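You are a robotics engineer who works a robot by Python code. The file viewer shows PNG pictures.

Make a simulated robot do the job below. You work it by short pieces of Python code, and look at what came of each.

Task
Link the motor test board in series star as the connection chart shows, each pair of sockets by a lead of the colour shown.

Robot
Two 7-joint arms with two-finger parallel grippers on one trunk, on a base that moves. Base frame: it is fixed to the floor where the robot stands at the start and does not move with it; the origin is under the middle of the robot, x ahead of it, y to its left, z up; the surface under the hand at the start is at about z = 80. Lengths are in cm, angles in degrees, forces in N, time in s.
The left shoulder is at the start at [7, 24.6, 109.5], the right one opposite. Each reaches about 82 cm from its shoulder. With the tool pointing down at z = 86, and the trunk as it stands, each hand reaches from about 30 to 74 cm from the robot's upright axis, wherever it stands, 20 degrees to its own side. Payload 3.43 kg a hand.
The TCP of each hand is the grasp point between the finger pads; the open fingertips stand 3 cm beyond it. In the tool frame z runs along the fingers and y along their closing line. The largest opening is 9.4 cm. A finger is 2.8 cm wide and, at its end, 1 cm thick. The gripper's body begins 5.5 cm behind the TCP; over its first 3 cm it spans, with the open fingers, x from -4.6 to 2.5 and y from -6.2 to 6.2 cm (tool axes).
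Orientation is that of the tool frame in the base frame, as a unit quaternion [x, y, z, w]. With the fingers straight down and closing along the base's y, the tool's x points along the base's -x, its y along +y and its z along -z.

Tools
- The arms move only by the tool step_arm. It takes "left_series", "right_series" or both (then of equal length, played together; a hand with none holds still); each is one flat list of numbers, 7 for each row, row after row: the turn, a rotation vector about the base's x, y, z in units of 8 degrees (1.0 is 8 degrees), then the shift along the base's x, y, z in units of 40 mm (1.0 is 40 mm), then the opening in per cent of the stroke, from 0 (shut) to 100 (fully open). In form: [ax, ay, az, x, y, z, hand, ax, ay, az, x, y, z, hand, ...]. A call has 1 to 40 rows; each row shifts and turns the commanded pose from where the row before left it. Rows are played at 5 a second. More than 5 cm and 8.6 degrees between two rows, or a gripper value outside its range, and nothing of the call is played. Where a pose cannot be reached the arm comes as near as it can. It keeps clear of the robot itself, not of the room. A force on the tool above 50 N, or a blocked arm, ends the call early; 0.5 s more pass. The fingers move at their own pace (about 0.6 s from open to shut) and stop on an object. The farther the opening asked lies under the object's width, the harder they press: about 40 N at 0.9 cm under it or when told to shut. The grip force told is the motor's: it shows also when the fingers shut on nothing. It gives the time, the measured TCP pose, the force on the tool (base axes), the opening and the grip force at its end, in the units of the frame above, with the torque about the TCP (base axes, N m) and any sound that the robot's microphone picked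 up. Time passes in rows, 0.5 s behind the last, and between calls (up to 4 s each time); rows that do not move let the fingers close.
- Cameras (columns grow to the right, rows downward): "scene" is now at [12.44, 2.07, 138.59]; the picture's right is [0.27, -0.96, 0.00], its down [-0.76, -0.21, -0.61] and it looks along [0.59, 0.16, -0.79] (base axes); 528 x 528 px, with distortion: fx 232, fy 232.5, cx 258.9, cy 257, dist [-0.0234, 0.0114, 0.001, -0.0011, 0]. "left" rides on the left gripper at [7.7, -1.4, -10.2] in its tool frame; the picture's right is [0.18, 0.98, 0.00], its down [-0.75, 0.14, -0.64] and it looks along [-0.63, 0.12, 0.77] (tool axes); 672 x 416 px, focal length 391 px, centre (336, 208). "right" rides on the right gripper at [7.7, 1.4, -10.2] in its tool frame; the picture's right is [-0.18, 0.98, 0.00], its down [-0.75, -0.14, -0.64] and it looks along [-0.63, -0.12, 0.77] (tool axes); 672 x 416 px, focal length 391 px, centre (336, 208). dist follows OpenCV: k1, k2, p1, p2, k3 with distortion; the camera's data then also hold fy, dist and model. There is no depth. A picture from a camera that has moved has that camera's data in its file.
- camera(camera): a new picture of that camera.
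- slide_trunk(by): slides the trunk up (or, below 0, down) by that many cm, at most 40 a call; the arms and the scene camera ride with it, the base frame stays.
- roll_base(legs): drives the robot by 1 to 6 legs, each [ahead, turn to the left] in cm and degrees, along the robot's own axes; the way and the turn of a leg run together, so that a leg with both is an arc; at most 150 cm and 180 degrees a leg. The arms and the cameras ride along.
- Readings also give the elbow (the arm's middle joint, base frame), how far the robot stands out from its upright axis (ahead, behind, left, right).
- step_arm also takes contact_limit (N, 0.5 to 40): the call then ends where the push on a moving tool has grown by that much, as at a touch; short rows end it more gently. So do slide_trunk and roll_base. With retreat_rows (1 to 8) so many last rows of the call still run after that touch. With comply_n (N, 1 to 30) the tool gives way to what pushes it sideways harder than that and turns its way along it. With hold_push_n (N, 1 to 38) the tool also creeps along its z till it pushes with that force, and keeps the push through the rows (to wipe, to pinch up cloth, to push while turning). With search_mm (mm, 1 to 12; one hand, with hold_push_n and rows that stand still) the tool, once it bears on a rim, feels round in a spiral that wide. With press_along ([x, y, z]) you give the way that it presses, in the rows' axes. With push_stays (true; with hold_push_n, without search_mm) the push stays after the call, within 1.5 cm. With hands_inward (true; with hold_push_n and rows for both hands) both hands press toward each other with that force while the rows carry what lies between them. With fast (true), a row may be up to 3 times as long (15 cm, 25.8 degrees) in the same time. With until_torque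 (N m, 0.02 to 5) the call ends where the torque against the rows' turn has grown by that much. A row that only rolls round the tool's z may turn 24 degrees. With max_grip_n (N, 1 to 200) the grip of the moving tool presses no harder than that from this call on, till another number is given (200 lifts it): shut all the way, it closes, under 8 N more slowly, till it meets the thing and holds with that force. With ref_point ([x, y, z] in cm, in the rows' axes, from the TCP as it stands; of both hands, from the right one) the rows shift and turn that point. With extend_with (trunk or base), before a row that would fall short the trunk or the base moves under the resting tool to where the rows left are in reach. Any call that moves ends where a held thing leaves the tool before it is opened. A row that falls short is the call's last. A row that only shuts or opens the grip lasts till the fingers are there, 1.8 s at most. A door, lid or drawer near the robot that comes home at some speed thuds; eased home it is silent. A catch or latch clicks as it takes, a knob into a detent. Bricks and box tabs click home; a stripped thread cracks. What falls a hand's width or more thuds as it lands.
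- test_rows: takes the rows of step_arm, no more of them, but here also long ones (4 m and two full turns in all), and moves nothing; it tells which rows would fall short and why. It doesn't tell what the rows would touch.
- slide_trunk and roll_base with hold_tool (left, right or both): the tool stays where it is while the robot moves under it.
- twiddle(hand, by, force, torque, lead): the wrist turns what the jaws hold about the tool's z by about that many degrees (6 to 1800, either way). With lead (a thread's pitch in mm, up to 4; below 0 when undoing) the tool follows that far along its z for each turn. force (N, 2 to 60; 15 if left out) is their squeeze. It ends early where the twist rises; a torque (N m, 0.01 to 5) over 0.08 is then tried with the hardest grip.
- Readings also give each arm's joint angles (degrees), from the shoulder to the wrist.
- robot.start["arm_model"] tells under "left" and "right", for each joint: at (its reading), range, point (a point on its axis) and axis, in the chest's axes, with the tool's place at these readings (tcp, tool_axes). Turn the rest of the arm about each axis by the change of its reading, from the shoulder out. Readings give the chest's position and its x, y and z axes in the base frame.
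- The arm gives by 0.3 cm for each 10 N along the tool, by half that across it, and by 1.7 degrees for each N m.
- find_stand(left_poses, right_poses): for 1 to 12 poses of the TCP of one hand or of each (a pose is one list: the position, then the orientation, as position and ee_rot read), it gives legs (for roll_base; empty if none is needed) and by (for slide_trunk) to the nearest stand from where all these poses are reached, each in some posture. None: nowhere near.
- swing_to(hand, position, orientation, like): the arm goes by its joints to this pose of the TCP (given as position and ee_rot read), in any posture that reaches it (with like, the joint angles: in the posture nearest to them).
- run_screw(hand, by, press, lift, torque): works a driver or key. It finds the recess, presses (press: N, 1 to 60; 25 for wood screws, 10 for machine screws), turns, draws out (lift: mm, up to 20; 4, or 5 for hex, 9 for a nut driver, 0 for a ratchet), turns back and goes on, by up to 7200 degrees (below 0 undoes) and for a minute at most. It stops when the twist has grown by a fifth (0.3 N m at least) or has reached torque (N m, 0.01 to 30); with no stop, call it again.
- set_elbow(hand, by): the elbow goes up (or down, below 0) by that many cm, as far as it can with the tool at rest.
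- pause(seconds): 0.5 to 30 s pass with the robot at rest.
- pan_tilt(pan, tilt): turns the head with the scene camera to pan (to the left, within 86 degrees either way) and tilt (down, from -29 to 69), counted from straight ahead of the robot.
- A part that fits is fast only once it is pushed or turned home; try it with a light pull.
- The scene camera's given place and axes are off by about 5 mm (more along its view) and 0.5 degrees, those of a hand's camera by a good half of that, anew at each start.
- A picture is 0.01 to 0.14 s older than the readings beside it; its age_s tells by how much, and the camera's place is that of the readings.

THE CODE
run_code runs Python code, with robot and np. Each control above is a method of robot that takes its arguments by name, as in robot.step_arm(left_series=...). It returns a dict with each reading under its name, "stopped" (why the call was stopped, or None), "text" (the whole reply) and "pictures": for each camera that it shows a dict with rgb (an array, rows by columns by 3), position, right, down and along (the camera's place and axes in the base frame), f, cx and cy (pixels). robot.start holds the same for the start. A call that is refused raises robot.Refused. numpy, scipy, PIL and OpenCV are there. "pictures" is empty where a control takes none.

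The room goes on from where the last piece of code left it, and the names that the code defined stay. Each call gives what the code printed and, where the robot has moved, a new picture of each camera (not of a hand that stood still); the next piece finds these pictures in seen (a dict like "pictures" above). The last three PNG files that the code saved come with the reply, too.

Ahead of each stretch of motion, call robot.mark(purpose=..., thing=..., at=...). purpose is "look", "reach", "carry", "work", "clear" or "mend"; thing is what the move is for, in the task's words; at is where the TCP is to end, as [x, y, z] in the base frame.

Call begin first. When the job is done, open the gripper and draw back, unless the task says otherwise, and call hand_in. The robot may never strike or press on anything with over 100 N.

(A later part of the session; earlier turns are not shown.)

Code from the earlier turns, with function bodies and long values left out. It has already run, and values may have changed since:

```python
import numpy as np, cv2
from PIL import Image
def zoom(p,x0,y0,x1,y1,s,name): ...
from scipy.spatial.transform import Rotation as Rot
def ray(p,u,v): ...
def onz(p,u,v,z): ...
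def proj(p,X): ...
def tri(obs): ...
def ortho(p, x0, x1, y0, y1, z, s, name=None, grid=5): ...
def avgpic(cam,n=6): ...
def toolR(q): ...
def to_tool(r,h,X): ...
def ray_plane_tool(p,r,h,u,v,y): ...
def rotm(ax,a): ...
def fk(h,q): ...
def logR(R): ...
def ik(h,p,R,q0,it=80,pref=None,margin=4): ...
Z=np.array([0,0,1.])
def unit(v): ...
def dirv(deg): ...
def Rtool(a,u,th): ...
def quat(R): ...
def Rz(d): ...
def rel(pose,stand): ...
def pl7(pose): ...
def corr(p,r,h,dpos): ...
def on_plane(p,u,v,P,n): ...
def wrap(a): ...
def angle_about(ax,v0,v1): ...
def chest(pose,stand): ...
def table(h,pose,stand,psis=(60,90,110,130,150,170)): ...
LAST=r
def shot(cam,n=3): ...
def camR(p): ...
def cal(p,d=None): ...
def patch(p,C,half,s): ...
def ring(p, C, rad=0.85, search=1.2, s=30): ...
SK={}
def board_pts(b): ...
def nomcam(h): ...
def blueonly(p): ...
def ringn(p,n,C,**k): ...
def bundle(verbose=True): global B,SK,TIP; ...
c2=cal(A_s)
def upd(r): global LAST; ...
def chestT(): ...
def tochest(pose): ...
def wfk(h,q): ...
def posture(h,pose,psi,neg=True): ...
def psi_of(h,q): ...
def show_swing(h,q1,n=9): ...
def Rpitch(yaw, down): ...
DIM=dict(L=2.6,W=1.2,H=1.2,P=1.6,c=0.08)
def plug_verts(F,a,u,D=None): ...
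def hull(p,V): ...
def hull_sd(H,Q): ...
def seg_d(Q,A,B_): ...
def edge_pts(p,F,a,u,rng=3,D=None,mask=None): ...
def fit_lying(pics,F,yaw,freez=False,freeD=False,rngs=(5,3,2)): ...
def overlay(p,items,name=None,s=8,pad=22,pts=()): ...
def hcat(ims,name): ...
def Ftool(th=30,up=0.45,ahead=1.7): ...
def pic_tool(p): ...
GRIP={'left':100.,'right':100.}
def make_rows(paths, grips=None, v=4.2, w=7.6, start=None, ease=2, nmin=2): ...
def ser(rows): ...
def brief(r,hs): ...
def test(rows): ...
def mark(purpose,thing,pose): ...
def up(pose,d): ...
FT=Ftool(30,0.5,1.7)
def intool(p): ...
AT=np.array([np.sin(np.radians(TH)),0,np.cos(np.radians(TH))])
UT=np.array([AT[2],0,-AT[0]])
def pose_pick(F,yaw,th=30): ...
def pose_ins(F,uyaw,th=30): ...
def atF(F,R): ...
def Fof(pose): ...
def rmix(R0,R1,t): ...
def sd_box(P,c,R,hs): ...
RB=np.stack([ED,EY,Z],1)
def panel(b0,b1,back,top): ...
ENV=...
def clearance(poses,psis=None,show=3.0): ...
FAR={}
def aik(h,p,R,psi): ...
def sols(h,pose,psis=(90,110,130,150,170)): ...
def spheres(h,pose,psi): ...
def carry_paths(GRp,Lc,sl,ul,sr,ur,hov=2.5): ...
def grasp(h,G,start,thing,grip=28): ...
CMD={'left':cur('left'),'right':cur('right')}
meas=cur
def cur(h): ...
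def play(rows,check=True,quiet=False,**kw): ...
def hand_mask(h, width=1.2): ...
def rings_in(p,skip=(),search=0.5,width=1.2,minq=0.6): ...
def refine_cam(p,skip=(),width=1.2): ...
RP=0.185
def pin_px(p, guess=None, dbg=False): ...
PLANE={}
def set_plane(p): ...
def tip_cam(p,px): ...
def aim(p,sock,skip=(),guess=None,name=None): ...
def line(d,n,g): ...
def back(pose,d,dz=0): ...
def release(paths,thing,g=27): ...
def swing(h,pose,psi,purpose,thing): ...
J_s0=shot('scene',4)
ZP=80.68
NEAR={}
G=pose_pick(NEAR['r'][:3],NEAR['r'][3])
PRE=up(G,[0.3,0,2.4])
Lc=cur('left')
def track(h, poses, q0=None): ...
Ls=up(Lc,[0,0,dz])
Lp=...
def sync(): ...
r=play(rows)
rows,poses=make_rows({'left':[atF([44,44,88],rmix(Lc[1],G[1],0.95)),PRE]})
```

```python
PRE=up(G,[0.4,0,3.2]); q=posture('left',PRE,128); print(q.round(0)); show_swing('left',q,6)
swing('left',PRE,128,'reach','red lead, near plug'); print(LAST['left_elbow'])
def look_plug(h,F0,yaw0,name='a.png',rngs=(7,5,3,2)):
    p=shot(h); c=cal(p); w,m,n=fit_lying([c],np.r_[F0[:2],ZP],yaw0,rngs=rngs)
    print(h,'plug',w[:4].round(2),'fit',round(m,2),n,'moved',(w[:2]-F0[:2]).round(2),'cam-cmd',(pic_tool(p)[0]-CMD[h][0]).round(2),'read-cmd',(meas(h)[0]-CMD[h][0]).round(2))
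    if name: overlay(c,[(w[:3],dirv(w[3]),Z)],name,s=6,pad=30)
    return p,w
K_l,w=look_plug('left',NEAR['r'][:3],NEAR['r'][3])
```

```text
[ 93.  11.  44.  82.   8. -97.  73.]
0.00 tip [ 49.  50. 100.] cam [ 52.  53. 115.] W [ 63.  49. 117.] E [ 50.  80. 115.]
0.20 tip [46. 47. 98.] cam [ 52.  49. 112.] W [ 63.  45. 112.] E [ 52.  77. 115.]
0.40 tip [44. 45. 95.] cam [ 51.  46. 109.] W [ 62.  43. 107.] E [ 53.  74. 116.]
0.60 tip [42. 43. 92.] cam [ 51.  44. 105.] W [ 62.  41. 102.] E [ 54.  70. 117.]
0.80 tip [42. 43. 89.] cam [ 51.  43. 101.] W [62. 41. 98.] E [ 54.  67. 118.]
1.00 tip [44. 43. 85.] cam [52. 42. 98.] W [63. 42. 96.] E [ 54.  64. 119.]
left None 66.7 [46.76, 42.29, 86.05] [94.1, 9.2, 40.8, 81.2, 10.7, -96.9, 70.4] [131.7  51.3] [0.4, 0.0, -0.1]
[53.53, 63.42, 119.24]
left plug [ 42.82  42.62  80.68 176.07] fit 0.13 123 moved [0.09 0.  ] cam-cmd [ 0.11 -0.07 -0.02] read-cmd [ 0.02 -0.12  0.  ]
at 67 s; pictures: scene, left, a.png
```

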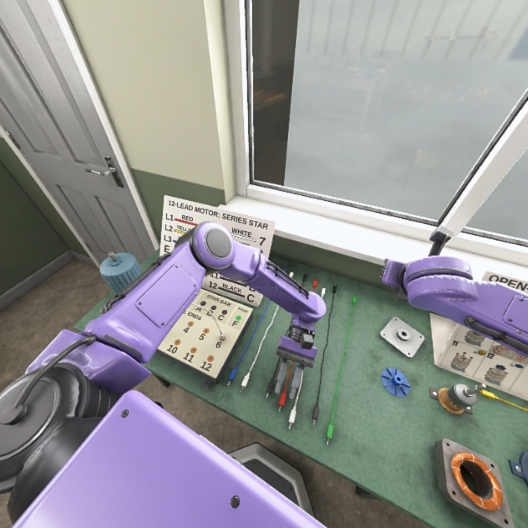

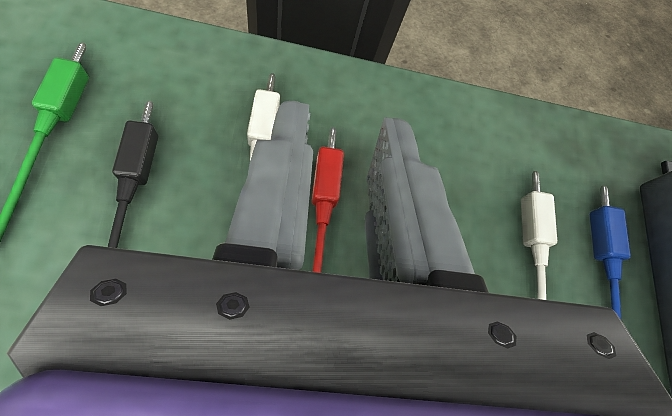

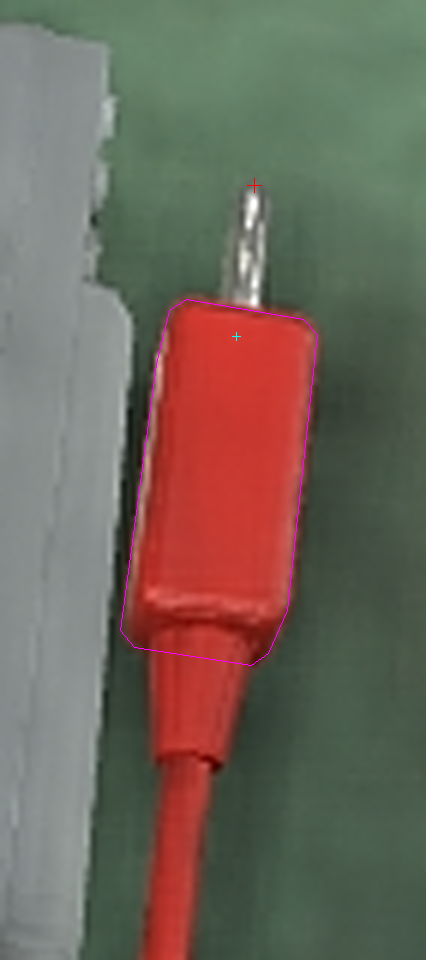

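```python
ZG=82.85
def grasp_pose(h,p,w,k=0.7):
    F=w[:3]-k*(pic_tool(p)[0]-CMD[h][0]); G=pose_pick(F,w[3]); G[0][2]=ZG; return G
def grasp(h,G,thing,grip=None,via=()):
    grip=GRIP[h] if grip is None else grip
    rows,poses=make_rows({h:list(via)+[up(G,[0,0,0.45])]},{h:[grip]*(len(via)+1)},v=2.5,ease=1)
    R_=np.vstack([rows[h],[[0,0,0,0,0,-0.3/4,grip],[0,0,0,0,0,-0.15/4,grip],[0,0,0,0,0,0,grip],[0,0,0,0,0,0,0]]])
    mark('reach',thing,G); r=play({h:R_})
    p=shot(h); z=np.mean([CMD[h][0][2],meas(h)[0][2],pic_tool(p)[0][2]]); q=cal(p)
    PLANE[h]=(camR(q).T@Z,ZP-(q['position'][2]+z-pic_tool(p)[0][2])); print('   z cmd/read/cam',CMD[h][0][2].round(2),meas(h)[0][2],pic_tool(p)[0][2].round(2))
    return p
def pinview(p,s=5): return overlay(intool(p),[(FT,AT,UT)],s=s,pad=30)
G=grasp_pose('left',K_l,w); E_l=grasp('left',G,'red lead, near plug'); hcat([pinview(E_l)],'a.png')
Lc=cur('left'); RinsL=pose_ins(SK['1'],95)[1]; F0=Fof(Lc)
Lp=[atF(F0+[0.3,0.2,2.2],rmix(Lc[1],RinsL,0.07)),atF(F0+[3.5,4,5],rmix(Lc[1],RinsL,0.42)),atF(F0+[7,9,5.5],rmix(Lc[1],RinsL,0.68))]; Lp.append(Lp[-1])
GR=pose_pick(FAR['r'][:3],FAR['r'][3]); PRER=up(GR,[-3.5,0.2,3.0]); Rc=cur('right')
Rp=[Rc,atF([74,27,102],Rpitch(-3,41)),atF([78,35,92],Rpitch(-3,35)),PRER]
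rows,poses=make_rows({'left':Lp,'right':Rp}); print(len(rows['left']),test(rows)); clearance(poses)
```

```text
t 68.4 stopped None | {}
  left [46.52, 42.39, 82.91] F [0.2, -0.2, 0.0] w 1.05 g 40.0 q [89.8, 7.1, 39.6, 77.0, 9.5, -96.0, 68.0] psi,L [132.  53.]
   off cmd [ 0.16 -0.03  0.06] [0.15 0.15 0.27]
   z cmd/read/cam 82.85 82.91 82.98
16 every row is in reach
clear {'arms': (5.5, 16, 'body', 'wrist'), 'l:bench': (2.0, 0, 'body')} plug gap max 43.6
at 68 s; pictures: scene, left, a.png
```

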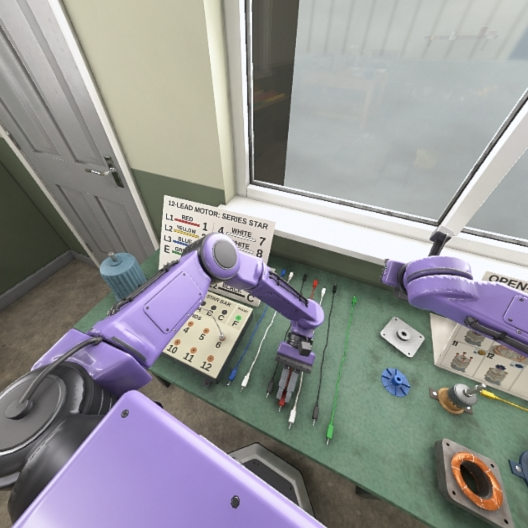

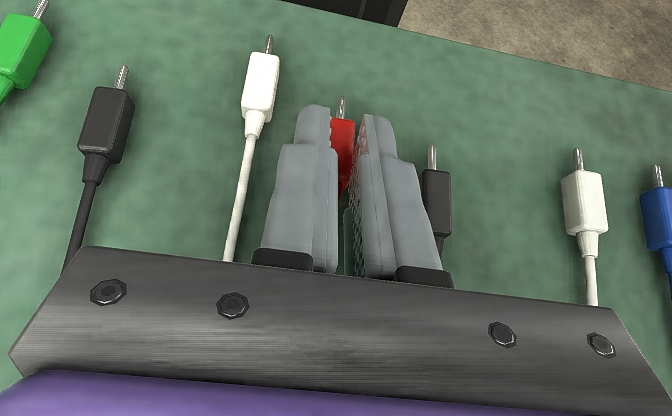

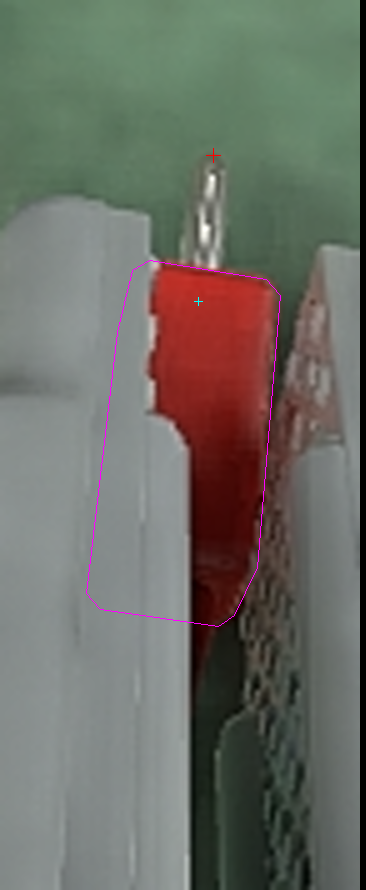

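```python
ARCH={}
def arch(a,b,Lc=36.0):
    A=SK[a]+[0,0,3.8]; B_=SK[b]+[0,0,3.8]; t=np.linspace(0,1,40)[:,None]; e=unit(B_-A); span=np.linalg.norm(B_-A)
    lo,hi=1,40
    for i in range(20):
        k=(lo+hi)/2; P=(1-t)**3*A+3*(1-t)**2*t*(A+k*Z)+3*(1-t)*t**2*(B_+k*Z)+t**3*B_
        P=P-e*(np.sin(2*np.pi*t)*np.sin(np.pi*t))*max(0,(22-span))*0.2
        if np.linalg.norm(np.diff(P,axis=0),axis=1).sum()>Lc: hi=k
        else: lo=k
    return P
def add_arch(a,b):
    ARCH[a+'-'+b]=arch(a,b)
    for s in (a,b): ENV['plug'+s]=(SK[s]+[0,0,1.9],RB,np.array([.65,.65,1.9]))
add_arch('9','6'); print(ARCH['9-6'][:,2].max())
_cl=clearance
def clearance(poses,psis=None,show=3.0):
    _cl(poses,psis,show); out={}
    for h in poses:
        ps=(psis or {}).get(h) or psi_of(h,LAST[h+'_joint angles'])[0]
        for i,P in enumerate(poses[h]):
            n,C,r=spheres(h,P,ps); F=Fof(P); a=P[1]@AT
            n=n+['pin','tip']; C=np.vstack([C,F+a*1.0,P[0]+P[1][:,2]*2]); r=np.r_[r,0.6,1.7]
            for k,A in ARCH.items():
                d=np.linalg.norm(C[:,None]-A[None],axis=2).min(1)-r; j=d.argmin()
                if d[j]<out.get(h[0]+':'+k,(2.0,))[0]: out[h[0]+':'+k]=(round(float(d[j]),1),i,n[j])
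    print('  arches',out)
im=J_s0['rgb'].copy(); im=cv2.resize(im[220:380,90:290],None,fx=5,fy=5,interpolation=cv2.INTER_CUBIC)
for q in proj(cal(J_s0),ARCH['9-6']): cv2.circle(im,tuple(int(t) for t in (q-[90,220]+.5)*5),2,(255,0,0),-1)
Image.fromarray(im).save('b.png')
RinsL=pose_ins(SK['1'],150)[1]
Lp=[atF(F0+[0.3,0.2,2.2],rmix(Lc[1],RinsL,0.07)),atF(F0+[3.5,3.5,5],rmix(Lc[1],RinsL,0.42)),atF(F0+[7,7.5,5.5],rmix(Lc[1],RinsL,0.72))]; Lp.append(Lp[-1])
rows,poses=make_rows({'left':Lp,'right':Rp}); clearance(poses)
mark('reach','red lead, far plug',PRER); r=play(rows)
K_r,w=look_plug('right',FAR['r'][:3],FAR['r'][3])
```

```text
102.05380620842139
clear {'arms': (5.3, 12, 'body', 'wrist'), 'l:bench': (2.0, 0, 'body')} plug gap max 43.6
  arches {}
t 71.8 stopped None | {}
  left [49.48, 50.56, 90.33] F [0.9, -0.1, 0.2] w 1.05 g 40.6 q [140.8, 8.9, 20.6, 136.2, -73.1, -17.9, 78.4] psi,L [159.  29.]
  right [79.09, 40.15, 85.87] F [-0.9, -0.3, -0.2] w 2.54 g 0.0 q [73.6, -5.5, 67.1, 57.3, -147.7, -61.4, -61.3] psi,L [100.  58.]
   off cmd [ 0.01 -0.07 -0.04] [0.11 0.2  0.02]
   off cmd [-0.08 -0.04  0.  ] [ 0.26 -0.01 -0.12]
right plug [86.41 40.12 80.68 -2.86] fit 0.35 117 moved [0.12 0.35] cam-cmd [ 0.05  0.04 -0.17] read-cmd [-0.08 -0.04  0.  ]
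at 72 s; pictures: scene, right, left, b.png, a.png
```

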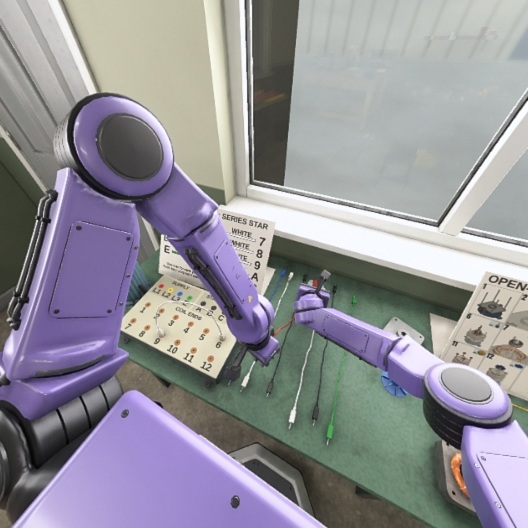

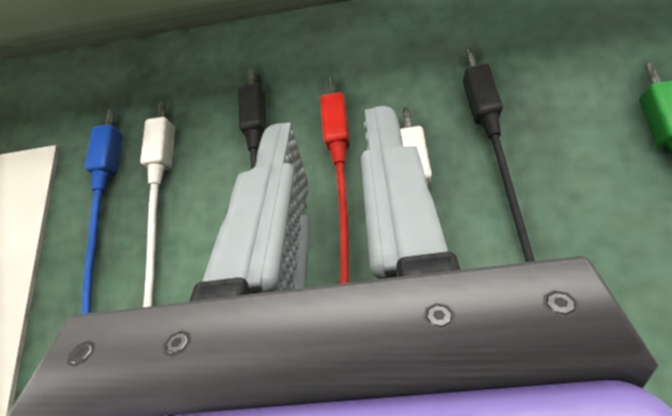

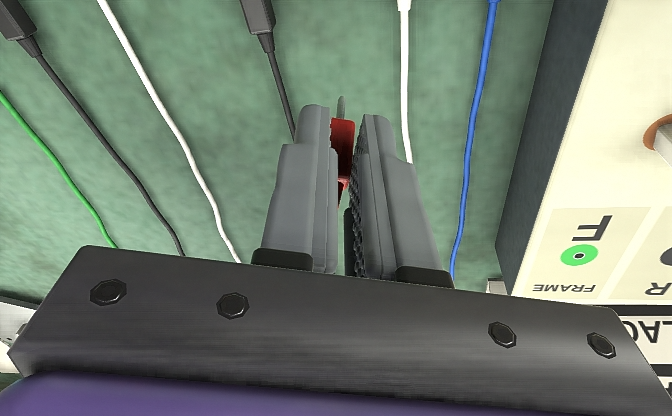

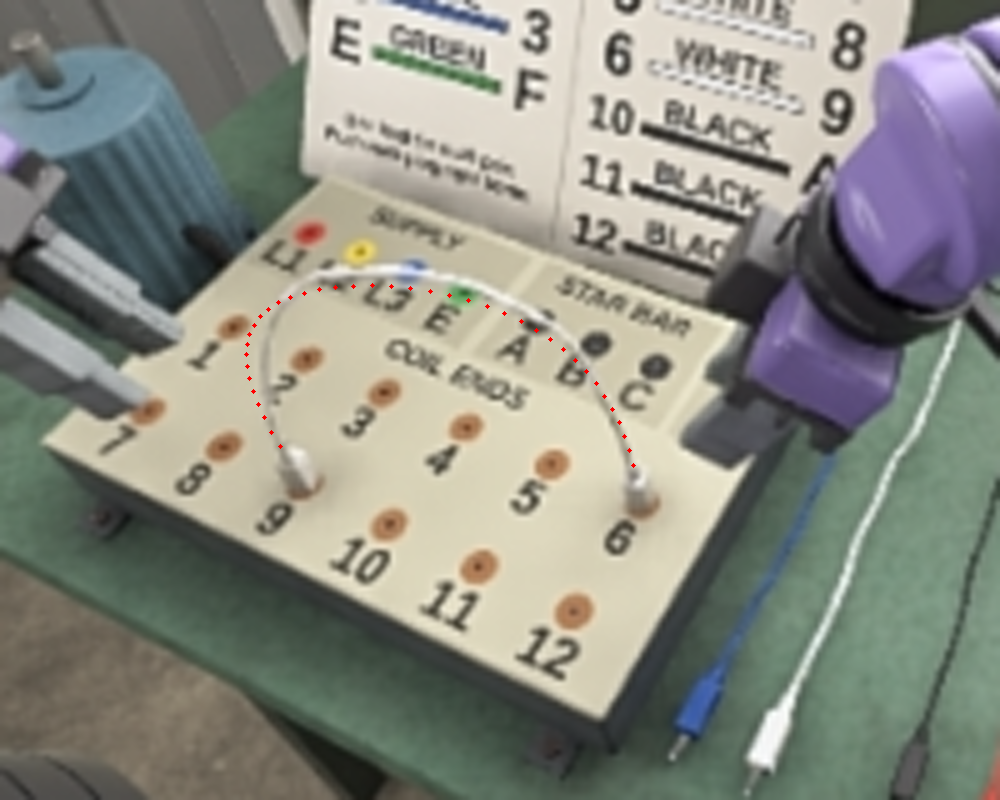

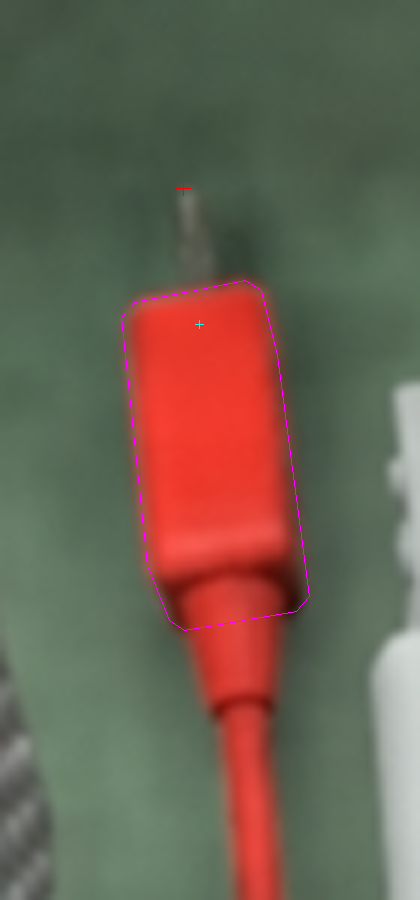

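```python
GR=grasp_pose('right',K_r,w); E_r=grasp('right',GR,'red lead, far plug'); hcat([pinview(E_r)],'a.png')
def base(): return np.array(LAST['robot x, y, heading'])
def turned(pose,d):
    b=np.r_[base()[:2],0]; return b+Rz(d)@(pose[0]-b),Rz(d)@pose[1]
D=55
FL=pose_ins([49,88,105.5],145); FR=pose_ins([58.5,80,105.5],-85)
fl,fr=turned(FL,-D),turned(FR,-D); print(Fof(fl).round(1),Fof(fr).round(1))
Lc=cur('left'); Rc=cur('right')
Lp=[atF(Fof(Lc)+[1,0,2],rmix(Lc[1],fl[1],0.05)),atF([58,49,97],rmix(Lc[1],fl[1],0.55)),fl]
Rp=[atF(Fof(Rc)+[-3.5,0,2],rmix(Rc[1],fr[1],0.02)),atF([77,32,95],rmix(Rc[1],fr[1],0.4)),fr]
rows,poses=make_rows({'left':Lp,'right':Rp}); print(len(rows['left']),test(rows)); clearance(poses)
for h in poses:
    for (q,e),P in list(zip(track(h,poses[h]),poses[h]))[::4]: print(h,q.round(0),round(e,2),np.round(psi_of(h,q)),(wfk(h,q)[2][3]).round(0))
```

```text
t 73.7 stopped None | {}
  right [82.76, 40.31, 82.92] F [0.2, 0.2, 1.0] w 1.06 g 39.9 q [67.6, -17.8, 62.2, 29.7, -148.4, -44.3, -69.5] psi,L [104.  62.]
   off cmd [0.01 0.03 0.07] [-0.19 -0.15 -0.02]
   z cmd/read/cam 82.85 82.92 82.97
[ 71.   39.6 105.5] [ 69.9  27.3 105.5]
23 every row is in reach
clear {'arms': (3.9, 4, 'body', 'wrist'), 'r:bench': (2.0, 0, 'body')} plug gap max 38.4
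  arches {}
left [141.   9.  20. 136. -74. -17.  79.] 0.01 [159.  29.] [ 45.  65. 140.]
left [146.  30.  23. 136. -63. -33.  51.] 0.0 [143.  29.] [ 43.  76. 139.]
left [146.  44.  28. 132. -57. -43.  27.] 0.0 [130.  31.] [ 42.  82. 136.]
left [141.  50.  36. 124. -48. -51.   7.] 0.0 [122.  35.] [ 43.  84. 133.]
left [133.  48.  46. 112. -38. -56. -10.] 0.0 [118.  40.] [ 45.  82. 132.]
left [125.  41.  54.  98. -30. -62. -22.] 0.0 [117.  46.] [ 48.  79. 131.]
right [  68.  -18.   62.   29. -148.  -44.  -70.] 0.0 [104.  62.] [ 42.  24. 108.]
right [  77.    2.   75.   72. -136.  -75.  -50.] 0.0 [94. 54.] [ 44.  14. 112.]
right [  79.   12.   88.   83. -119.  -88.  -34.] 0.0 [85. 51.] [ 43.   9. 114.]
right [  80.   19.   98.   88. -102.  -97.  -14.] 0.0 [80. 49.] [ 43.   6. 115.]
right [  81.   26.  106.   92.  -87. -100.    6.] 0.0 [76. 48.] [ 41.   3. 116.]
right [ 80.  33. 111.  96. -76. -97.  26.] 0.0 [74. 46.] [ 39.  -1. 116.]
at 74 s; pictures: scene, right, a.png
```

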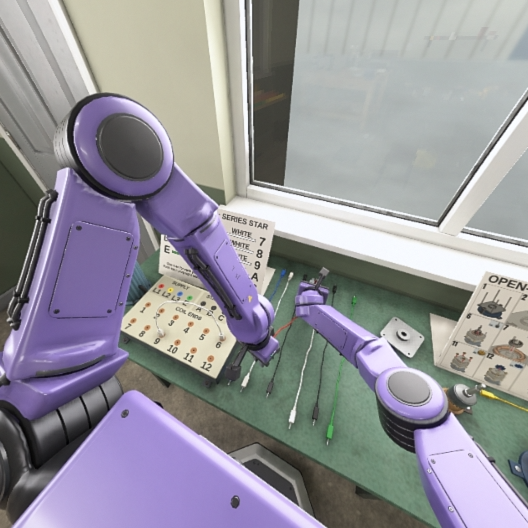

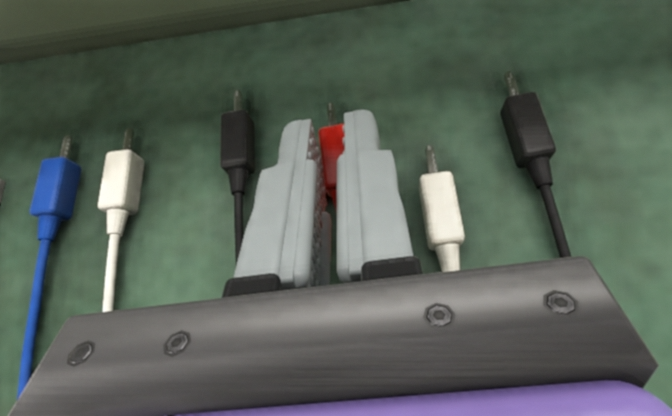

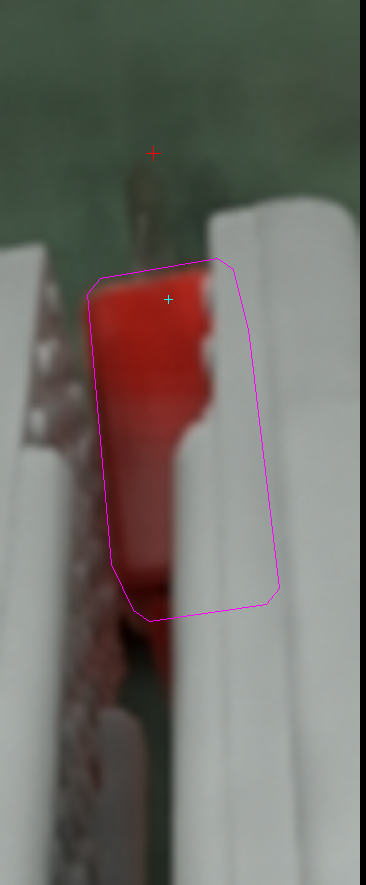

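```python
import contextlib,io
@contextlib.contextmanager
def virtual(d,shift=(0,0,0)):
    global LAST,CMD
    keep,kc=LAST,CMD; LAST=dict(LAST); c,R=chestT(); b=np.r_[base()[:2],0]
    CMD={h:up(turned(kc[h],d),shift) for h in kc}
    LAST['chest position']=b+Rz(d)@(c-b)+np.array(shift); LAST['chest axes']=(Rz(d)@R).T; LAST['robot x, y, heading']=base()+[shift[0],shift[1],d]
    try: yield
    finally: LAST,CMD=keep,kc
def sweep_check(form,D,psis,n=8):
    worst={}
    for d in np.linspace(0,D,n):
        P={h:turned(form[h],d) for h in form}
        with virtual(d):
            for h in P:
                nn,C,r=spheres(h,P[h],psis[h]); nn=nn+['pin']; C=np.vstack([C,Fof(P[h])+P[h][1]@AT]); r=np.r_[r,.6]
                for k,e in ENV.items():
                    dd=sd_box(C,*e)-r; j=dd.argmin()
                    if dd[j]<worst.get(h[0]+':'+k,(4,))[0]: worst[h[0]+':'+k]=(round(float(dd[j]),1),round(d),nn[j])
                for k,A in ARCH.items():
                    dd=np.linalg.norm(C[:,None]-A[None],axis=2).min(1)-r; j=dd.argmin()
                    if dd[j]<worst.get(h[0]+':'+k,(3,))[0]: worst[h[0]+':'+k]=(round(float(dd[j]),1),round(d),nn[j])
    print('sweep',worst)
def thin(rows,k=3):
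    out={}
    for h,R in rows.items():
        o=[]
        for i in range(0,len(R),k):
            part=R[i:i+k]; M=Rot.identity()
            for row in part: M=Rot.from_rotvec(np.radians(8*row[:3]))*M
            o.append(np.r_[np.degrees(M.as_rotvec())/8,part[:,3:6].sum(0),part[-1,6]])
        out[h]=np.array(o)
    return out
def cat(*rs): return {h:np.vstack([r[h] for r in rs]) for h in rs[0]}
HL=pose_ins(SK['1']+[0,0,2.3],145); HR=pose_ins(SK['L1']+[0,0,2.3],-85)
Lp2=[up(HL,[-1.5,0,8]),HL]; Rp2=[up(HR,[0,-2,9]),HR]
rows2,_=make_rows({'left':[turned(P,-D) for P in Lp2+[up(HL,[0,0,-3])]],'right':[turned(P,-D) for P in Rp2+[up(HR,[0,0,-3])]]},start={'left':fl,'right':fr})
print(test(thin(cat(rows,rows2),2)))
sweep_check({'left':fl,'right':fr},D,{'left':117,'right':75})
_,p2=make_rows({'left':Lp2+[up(HL,[0,0,-2.3])],'right':Rp2+[up(HR,[0,0,-2.3])]},start={'left':FL,'right':FR})
with virtual(D):
    clearance(p2,{'left':117,'right':75})
    for h,q0 in (('left',[125,41,54,98,-30,-62,-22]),('right',[80,33,111,96,-76,-97,26])):
        q,e=track(h,p2[h],q0)[-1]; print(h,q.round(0),round(e,2),np.round(psi_of(h,q)),(wfk(h,q)[2][3]).round(0))
```

```text
every row is in reach
sweep {}
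clear {'arms': (4.7, 8, 'body', 'body'), 'l:motor': (-0.4, 8, 'body')} plug gap max 12.4
  arches {}
left [ 91.  19.  60.  58. -29. -54. -47.] 0.0 [117.  57.] [ 16.  90. 118.]
right [ 66.  11. 110.  51. -91. -68.   2.] 0.0 [66. 59.] [ 57.  47. 109.]
at 74 s; pictures: scene
```

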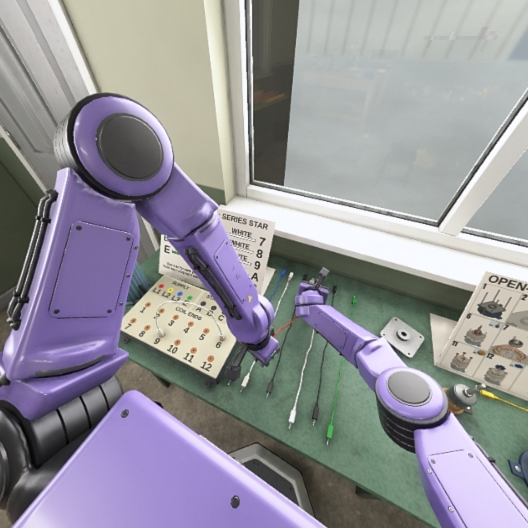

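```python
def turn(d,purpose,thing,h='right'):
    b0=base(); mark(purpose,thing,turned(cur(h),d)); r=upd(robot.roll_base(legs=[[0,float(d)]])); b1=base()
    for k in CMD:
        P=(np.r_[b1[:2],0]+Rz(b1[2]-b0[2])@(CMD[k][0]-np.r_[b0[:2],0]),Rz(b1[2]-b0[2])@CMD[k][1]); m=meas(k)
        CMD[k]=((P[0]+m[0])/2,rmix(P[1],m[1],0.5))
    print('turn',r['stopped'],b1,{k:(meas(k)[0]-CMD[k][0]).round(2) for k in CMD}); return r
FL=pose_ins([49,88,105.5],155); fl=turned(FL,-D); Lp[-1]=fl
rows,poses=make_rows({'left':Lp,'right':Rp})
mark('carry','red lead to sockets L1 and 1',fr); r=play(rows)
if r is not None and not r['stopped']:
    turn(D,'carry','red lead to sockets L1 and 1')
    upd(robot.pan_tilt(pan=0,tilt=48))
    M_s=shot('scene',4); M_l=shot('left'); M_r=shot('right'); zoom(M_s,140,140,400,380,4,'a.png')
```

```text
t 78.9 stopped None | {}
  left [70.78, 41.79, 108.99] F [0.1, -1.0, 0.2] w 1.05 g 39.9 q [124.6, 36.2, 54.0, 94.4, -31.7, -57.2, -16.5] psi,L [120.  47.]
  right [68.22, 25.82, 109.05] F [-0.8, 0.2, 0.9] w 1.06 g 39.7 q [77.4, 37.2, 114.7, 98.9, -73.7, -93.7, 36.1] psi,L [72. 45.]
   off cmd [ 0.13  0.01 -0.13] [-0.22  0.19 -0.14]
   off cmd [-0.04 -0.06 -0.07] [0.24 0.09 0.16]
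turn None [13.47 42.93 45.2 ] {'left': array([ 0.04, -0.26, -0.13]), 'right': array([ 0.12, -0.27,  0.01])}
at 84 s; pictures: scene, right, left, a.png
```

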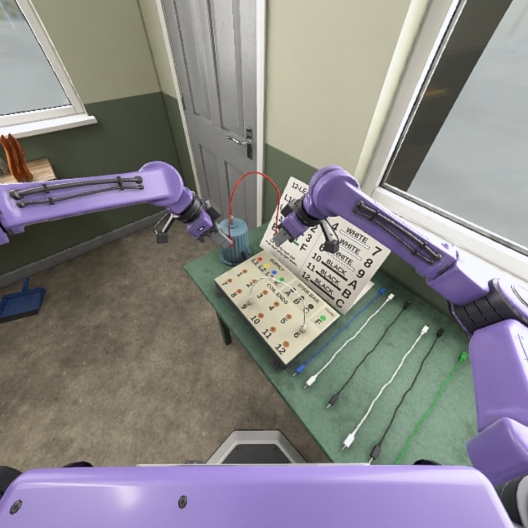

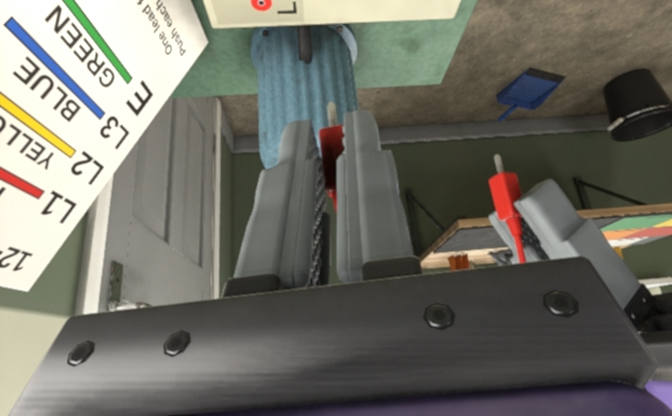

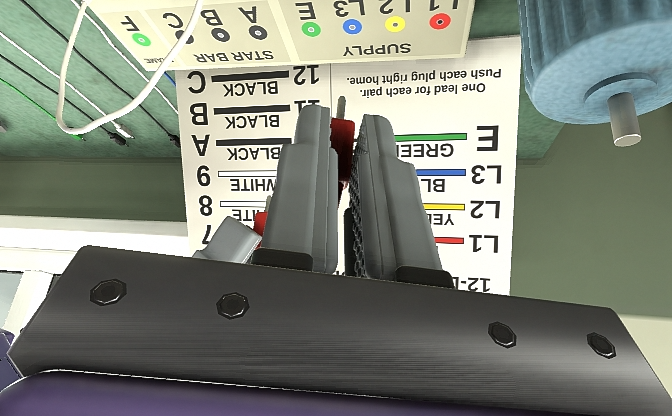

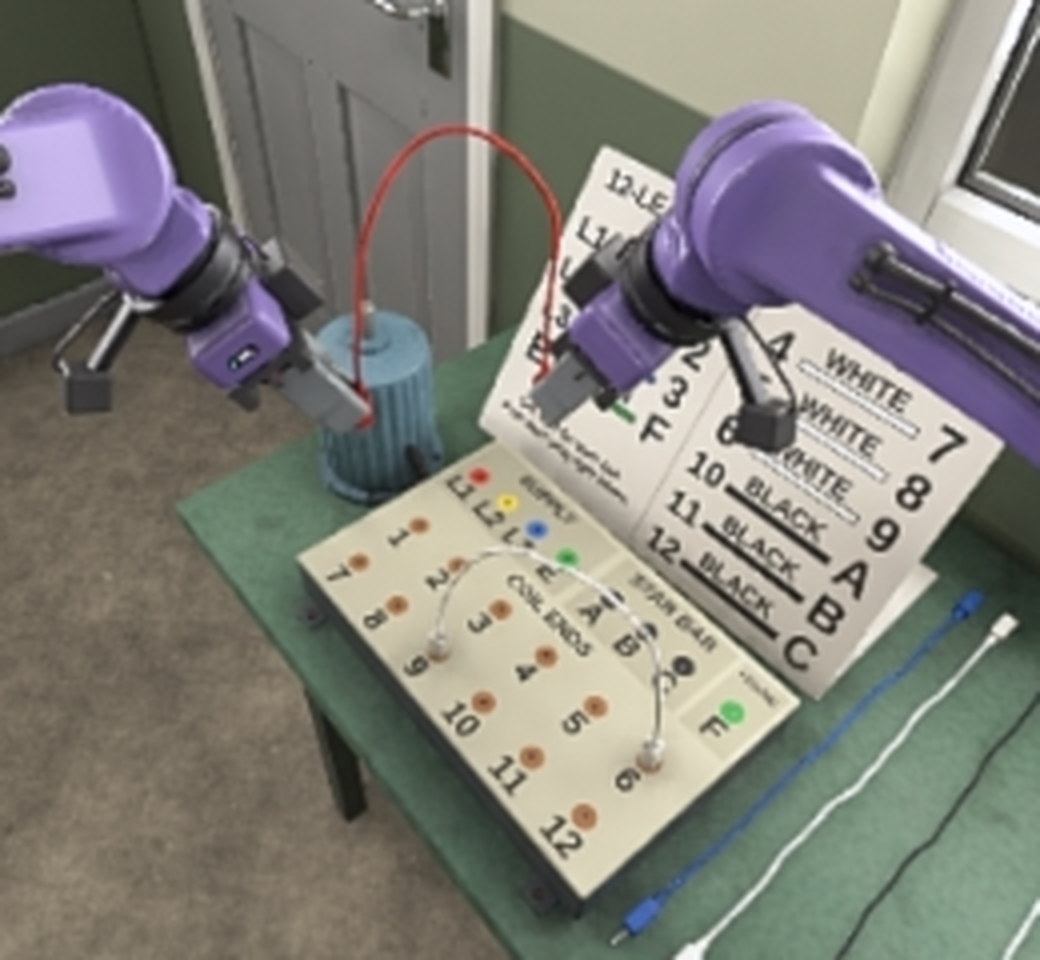

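```python
ql,_=refine_cam(M_l); qs=cal(M_s); qr=cal(M_r)
X,e=tri([(ql,627,140),(qs,140+368/4-.4,140+304/4-.4),(c2,70+93/3.6-.4,160+245/3.6-.4)]); print('shaft top',X.round(1),e)
X2,e=tri([(ql,620,88),(qs,140+371/4-.4,140+342/4-.4)]); print('shaft foot',X2.round(1),e)
im=M_l['rgb'].copy(); ims=M_s['rgb'].copy(); imr=M_r['rgb'].copy()
def circ(C,r,z): return np.array([[C[0],C[1],z]])+r*np.array([dirv(a) for a in range(0,360,10)])
o=[]
for p_,q_,box in ((M_l,ql,(480,0,672,170)),(M_s,qs,(200,200,270,280)),(M_r,qr,(220,0,400,190))):
    x0,y0,x1,y1=box; s=800/(y1-y0); i=cv2.resize(np.ascontiguousarray(p_['rgb'][y0:y1,x0:x1]),None,fx=s,fy=s,interpolation=cv2.INTER_CUBIC)
    for z,col in ((X2[2]-0.7,(255,0,0)),(82,(255,255,0))):
        for u in proj(q_,circ(X,5.5,z)): cv2.circle(i,tuple(int(t) for t in (u-[x0,y0]+.5)*s),2,col,-1)
    o.append(i)
hcat(o[:2],'a.png'); hcat(o[2:],'b.png')
print('chart bottom left',tri([(qs,140+480/4-.4,140+425/4-.4),(qr,207,43),(ql,520,37)]))
print('chart top left',tri([(qs,140+603/4-.4,140+146/4-.4),(qr,30,291),(c2,70+310/3.6,160+30/3.6)]))
```

```text
shaft top [ 61.7 103.   99.3] [array([ 1.1, -0.1]), array([0.1, 0.6]), array([-0.2, -0.6])]
shaft foot [ 61.6 103.   95.4] [array([0., 0.]), array([0., 0.])]
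chart bottom left (array([71.35323997, 99.07115378, 81.07296262]), [array([-0.1, -0.3]), array([ 0.1, -1.4]), array([-0.1,  0.4])])
chart top left (array([ 86.02305634,  98.05762457, 106.56388117]), [array([0.2, 0.5]), array([-2.9, -0.4]), array([-1.1, -0.5])])
at 84 s; pictures: a.png, b.png
```

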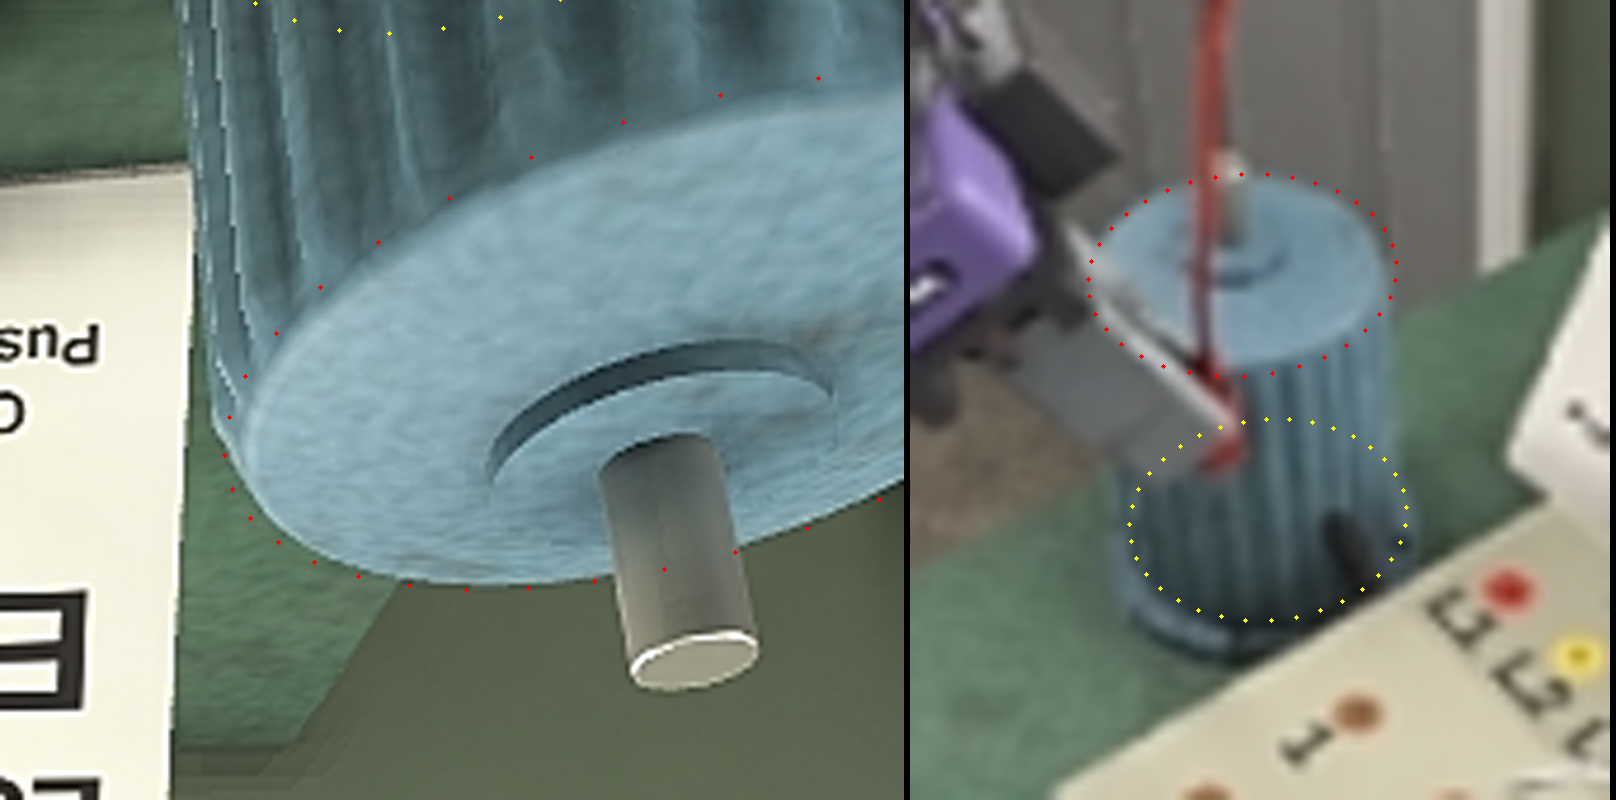

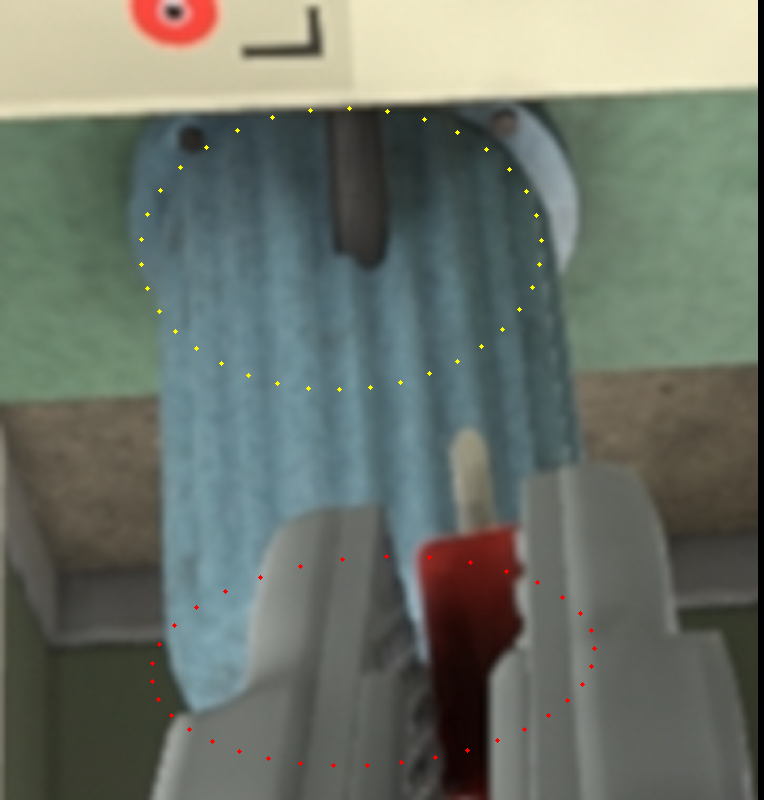

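```python
_sdb=sd_box
def sd_box(P,c,R,hs):
    if R is None:
        q=np.stack([np.linalg.norm((P-c)[:,:2],axis=1)-hs[0],np.abs(P[:,2]-c[2])-hs[2]],1); return np.linalg.norm(np.maximum(q,0),axis=1)+np.minimum(q.max(1),0)
    return _sdb(P,c,R,hs)
ENV['motor']=(np.array([61.7,103,87.4]),None,np.array([5.6,5.6,7.4])); ENV['shaft']=(np.array([61.7,103,95]),None,np.array([.7,.7,4.4]))
ENV['chart']=panel([69,57,80.1],[71,99,80.1],15,106.4)
_sph2=spheres
def spheres(h,pose,psi):
    n,P,r=_sph2(h,pose,psi); p,R=pose
    ex=[p+R@[-5.3,0,-13.5],p+R@[1.5,5.2,-6.5],p+R@[1.5,-5.2,-6.5],p+R@[-3.6,5.2,-8],p+R@[-3.6,-5.2,-8]]
    return n+['block']+['body']*4,np.vstack([P,ex]),np.r_[r,2.2,1.1,1.1,1.1,1.1]
for ul in (150,158,165):
    HL=pose_ins(SK['1']+[0,0,2.2],ul); HR=pose_ins(SK['L1']+[0,0,2.2],-82)
    Lp2=[up(HL,[-1.5,-0.5,8]),HL]; Rp2=[up(HR,[0,-2,9]),HR]
    rows2,p2=make_rows({'left':Lp2+[up(HL,[0,0,-2.6])],'right':Rp2+[up(HR,[0,0,-2.6])]}); print(ul,test(rows2)); clearance(p2)
```

```text
150 every row is in reach
clear {'arms': (4.9, 7, 'body', 'body'), 'l:motor': (2.1, 8, 'body')} plug gap max 12.5
  arches {}
158 every row is in reach
clear {'arms': (4.8, 7, 'body', 'body'), 'l:motor': (2.7, 8, 'body')} plug gap max 12.5
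  arches {}
165 every row is in reach
clear {'arms': (4.5, 8, 'body', 'body')} plug gap max 12.5
  arches {}
at 84 s; pictures: scene
```

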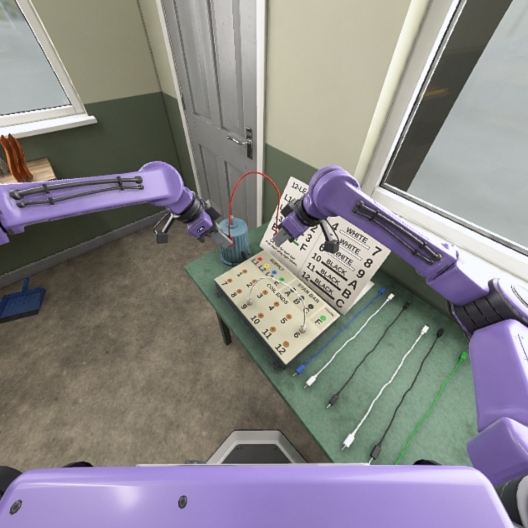

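```python
def to_hover(paths,thing,tail=0.8):
    P={h:paths[h][:-1]+[up(paths[h][-1],[0,0,tail])] for h in paths}
    rows,poses=make_rows(P); t=np.array([[0,0,0,0,0,-tail*k/4,0] for k in (.5,.3,.2)])
    rows={h:np.vstack([rows[h],t]) for h in rows}
    mark('carry',thing,list(paths.values())[-1][-1]); return play(rows)
HL=pose_ins(SK['1']+[0,0,2.3],158)
r=to_hover({'left':[up(HL,[-1.5,-0.5,8]),HL],'right':[up(HR,[0,-2,9]),up(HR,[0,0,0.1])]},'red lead to sockets L1 and 1')
USED=['6','9']
H_l=shot('left'); H_r=shot('right')
oL,i1=aim(H_l,'1',USED); oR,i2=aim(H_r,'L1',USED); hcat([i1,i2],'a.png')
```

```text
t 86.3 stopped None | {}
  left [54.01, 91.44, 91.0] F [-0.7, -0.3, 0.7] w 1.05 g 39.4 q [98.3, 20.5, 54.2, 69.3, -36.2, -43.7, -29.0] psi,L [121.  55.]
  right [63.87, 88.64, 91.24] F [-0.3, -0.4, -0.3] w 1.07 g 40.0 q [67.0, 13.1, 112.7, 54.0, -88.6, -72.0, 1.1] psi,L [64. 58.]
   off cmd [ 0.21 -0.24 -0.1 ] [-0.23  0.05 -0.26]
   off cmd [-0.09 -0.41  0.14] [-0.01  0.14 -0.07]
left 1 rings ['1', '2', '3', 'E', 'A', 'B'] e [-0.12  0.04 -0.03 -0.02  0.02 -0.07] px [341.5  99.9] 8.7 tip-socket [ 0.15 -0.49  0.84] axis [ 0.001 -0.006 -1.   ]
right L1 rings ['7', '1', 'L1'] e [ 0.01  0.    0.02 -0.01 -0.01 -0.02] px [331.5 107.1] 7.7 tip-socket [-0.05 -0.48  1.14] axis [-0.002 -0.001 -1.   ]
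at 86 s; pictures: scene, right, left, a.png
```

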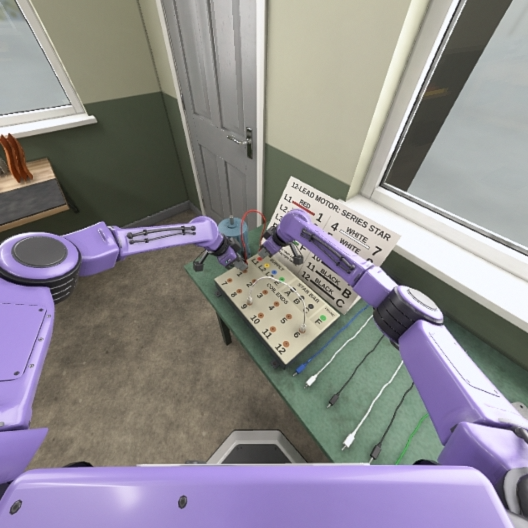

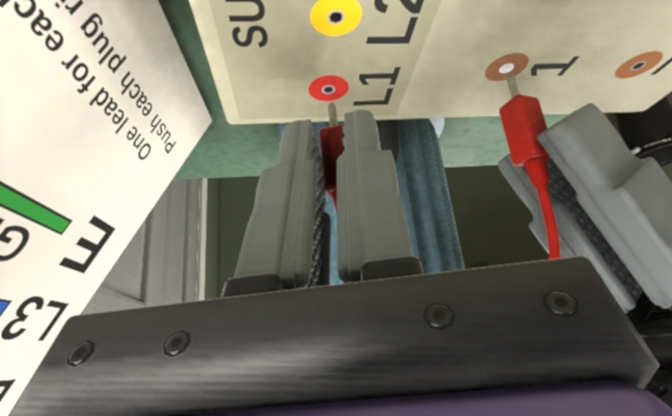

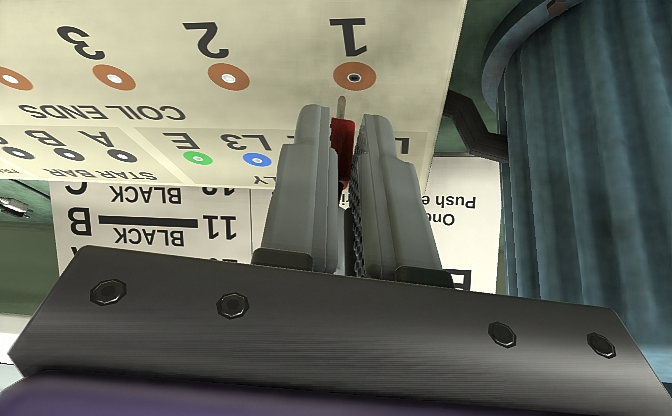

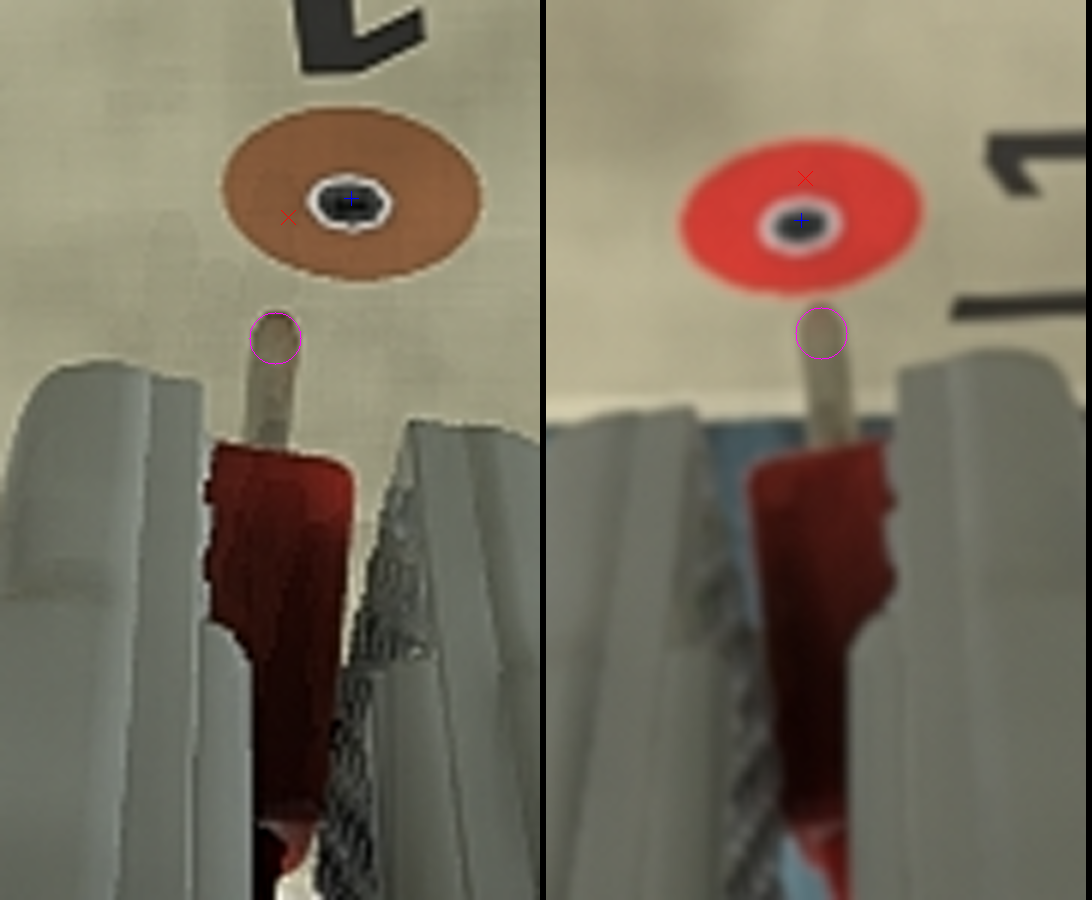

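```python
PX={}
def aim2(h,sock,guess=None,skip=None):
    p=shot(h); o,im=aim(p,sock,USED if skip is None else skip,guess); 
    if guess is None: PX[h]=pin_px(p)[0]
    return p,o,im
def tip_off(p,sock,skip=None):
    q,rg=refine_cam(p,list(USED if skip is None else skip)); T=q['position']+camR(q)@tip_cam(p,PX[p['cam']])-[0,0,RP]; return T-SK[sock],q,rg
PX['left']=pin_px(H_l)[0]; PX['right']=pin_px(H_r)[0]
def nudge(offs,thing,zt=0.4):
    rows={h:np.vstack([line([-o[0]*.8,-o[1]*.8,(zt-o[2])*.6],2,0),line([-o[0]*.2,-o[1]*.2,(zt-o[2])*.4],2,0)]) for h,o in offs.items()}
    h=list(offs)[-1]; mark('carry',thing,up(cur(h),[-offs[h][0],-offs[h][1],zt-offs[h][2]])); return play(rows,check=False,quiet=True)
nudge({'left':oL,'right':oR},'red lead to sockets L1 and 1')
H_l=shot('left'); H_r=shot('right')
oL,ql,rg=tip_off(H_l,'1'); print(oL.round(2),list(rg),ql['e'].round(2)); oR,qr,rg=tip_off(H_r,'L1'); print(oR.round(2),list(rg),qr['e'].round(2))
hcat([overlay(qr,[(SK['1']+oL+[0,0,DIM['P']],-Z,dirv(158))],s=8,pad=25),overlay(qr,[(SK['L1']+oR+[0,0,DIM['P']],-Z,dirv(-82))],s=6,pad=25),overlay(ql,[(SK['1']+oL+[0,0,DIM['P']],-Z,dirv(158))],s=6,pad=25)],'a.png')
```

```text
[-0.19  0.    0.35] ['2', '3', 'E', 'A', 'B'] [-0.3  -0.06 -0.02  0.03 -0.03 -0.07]
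[0.05 0.14 0.33] ['1', 'L1'] [ 0.12 -0.13 -0.17  0.12  0.11  0.07]
at 88 s; pictures: scene, right, left, a.png
```

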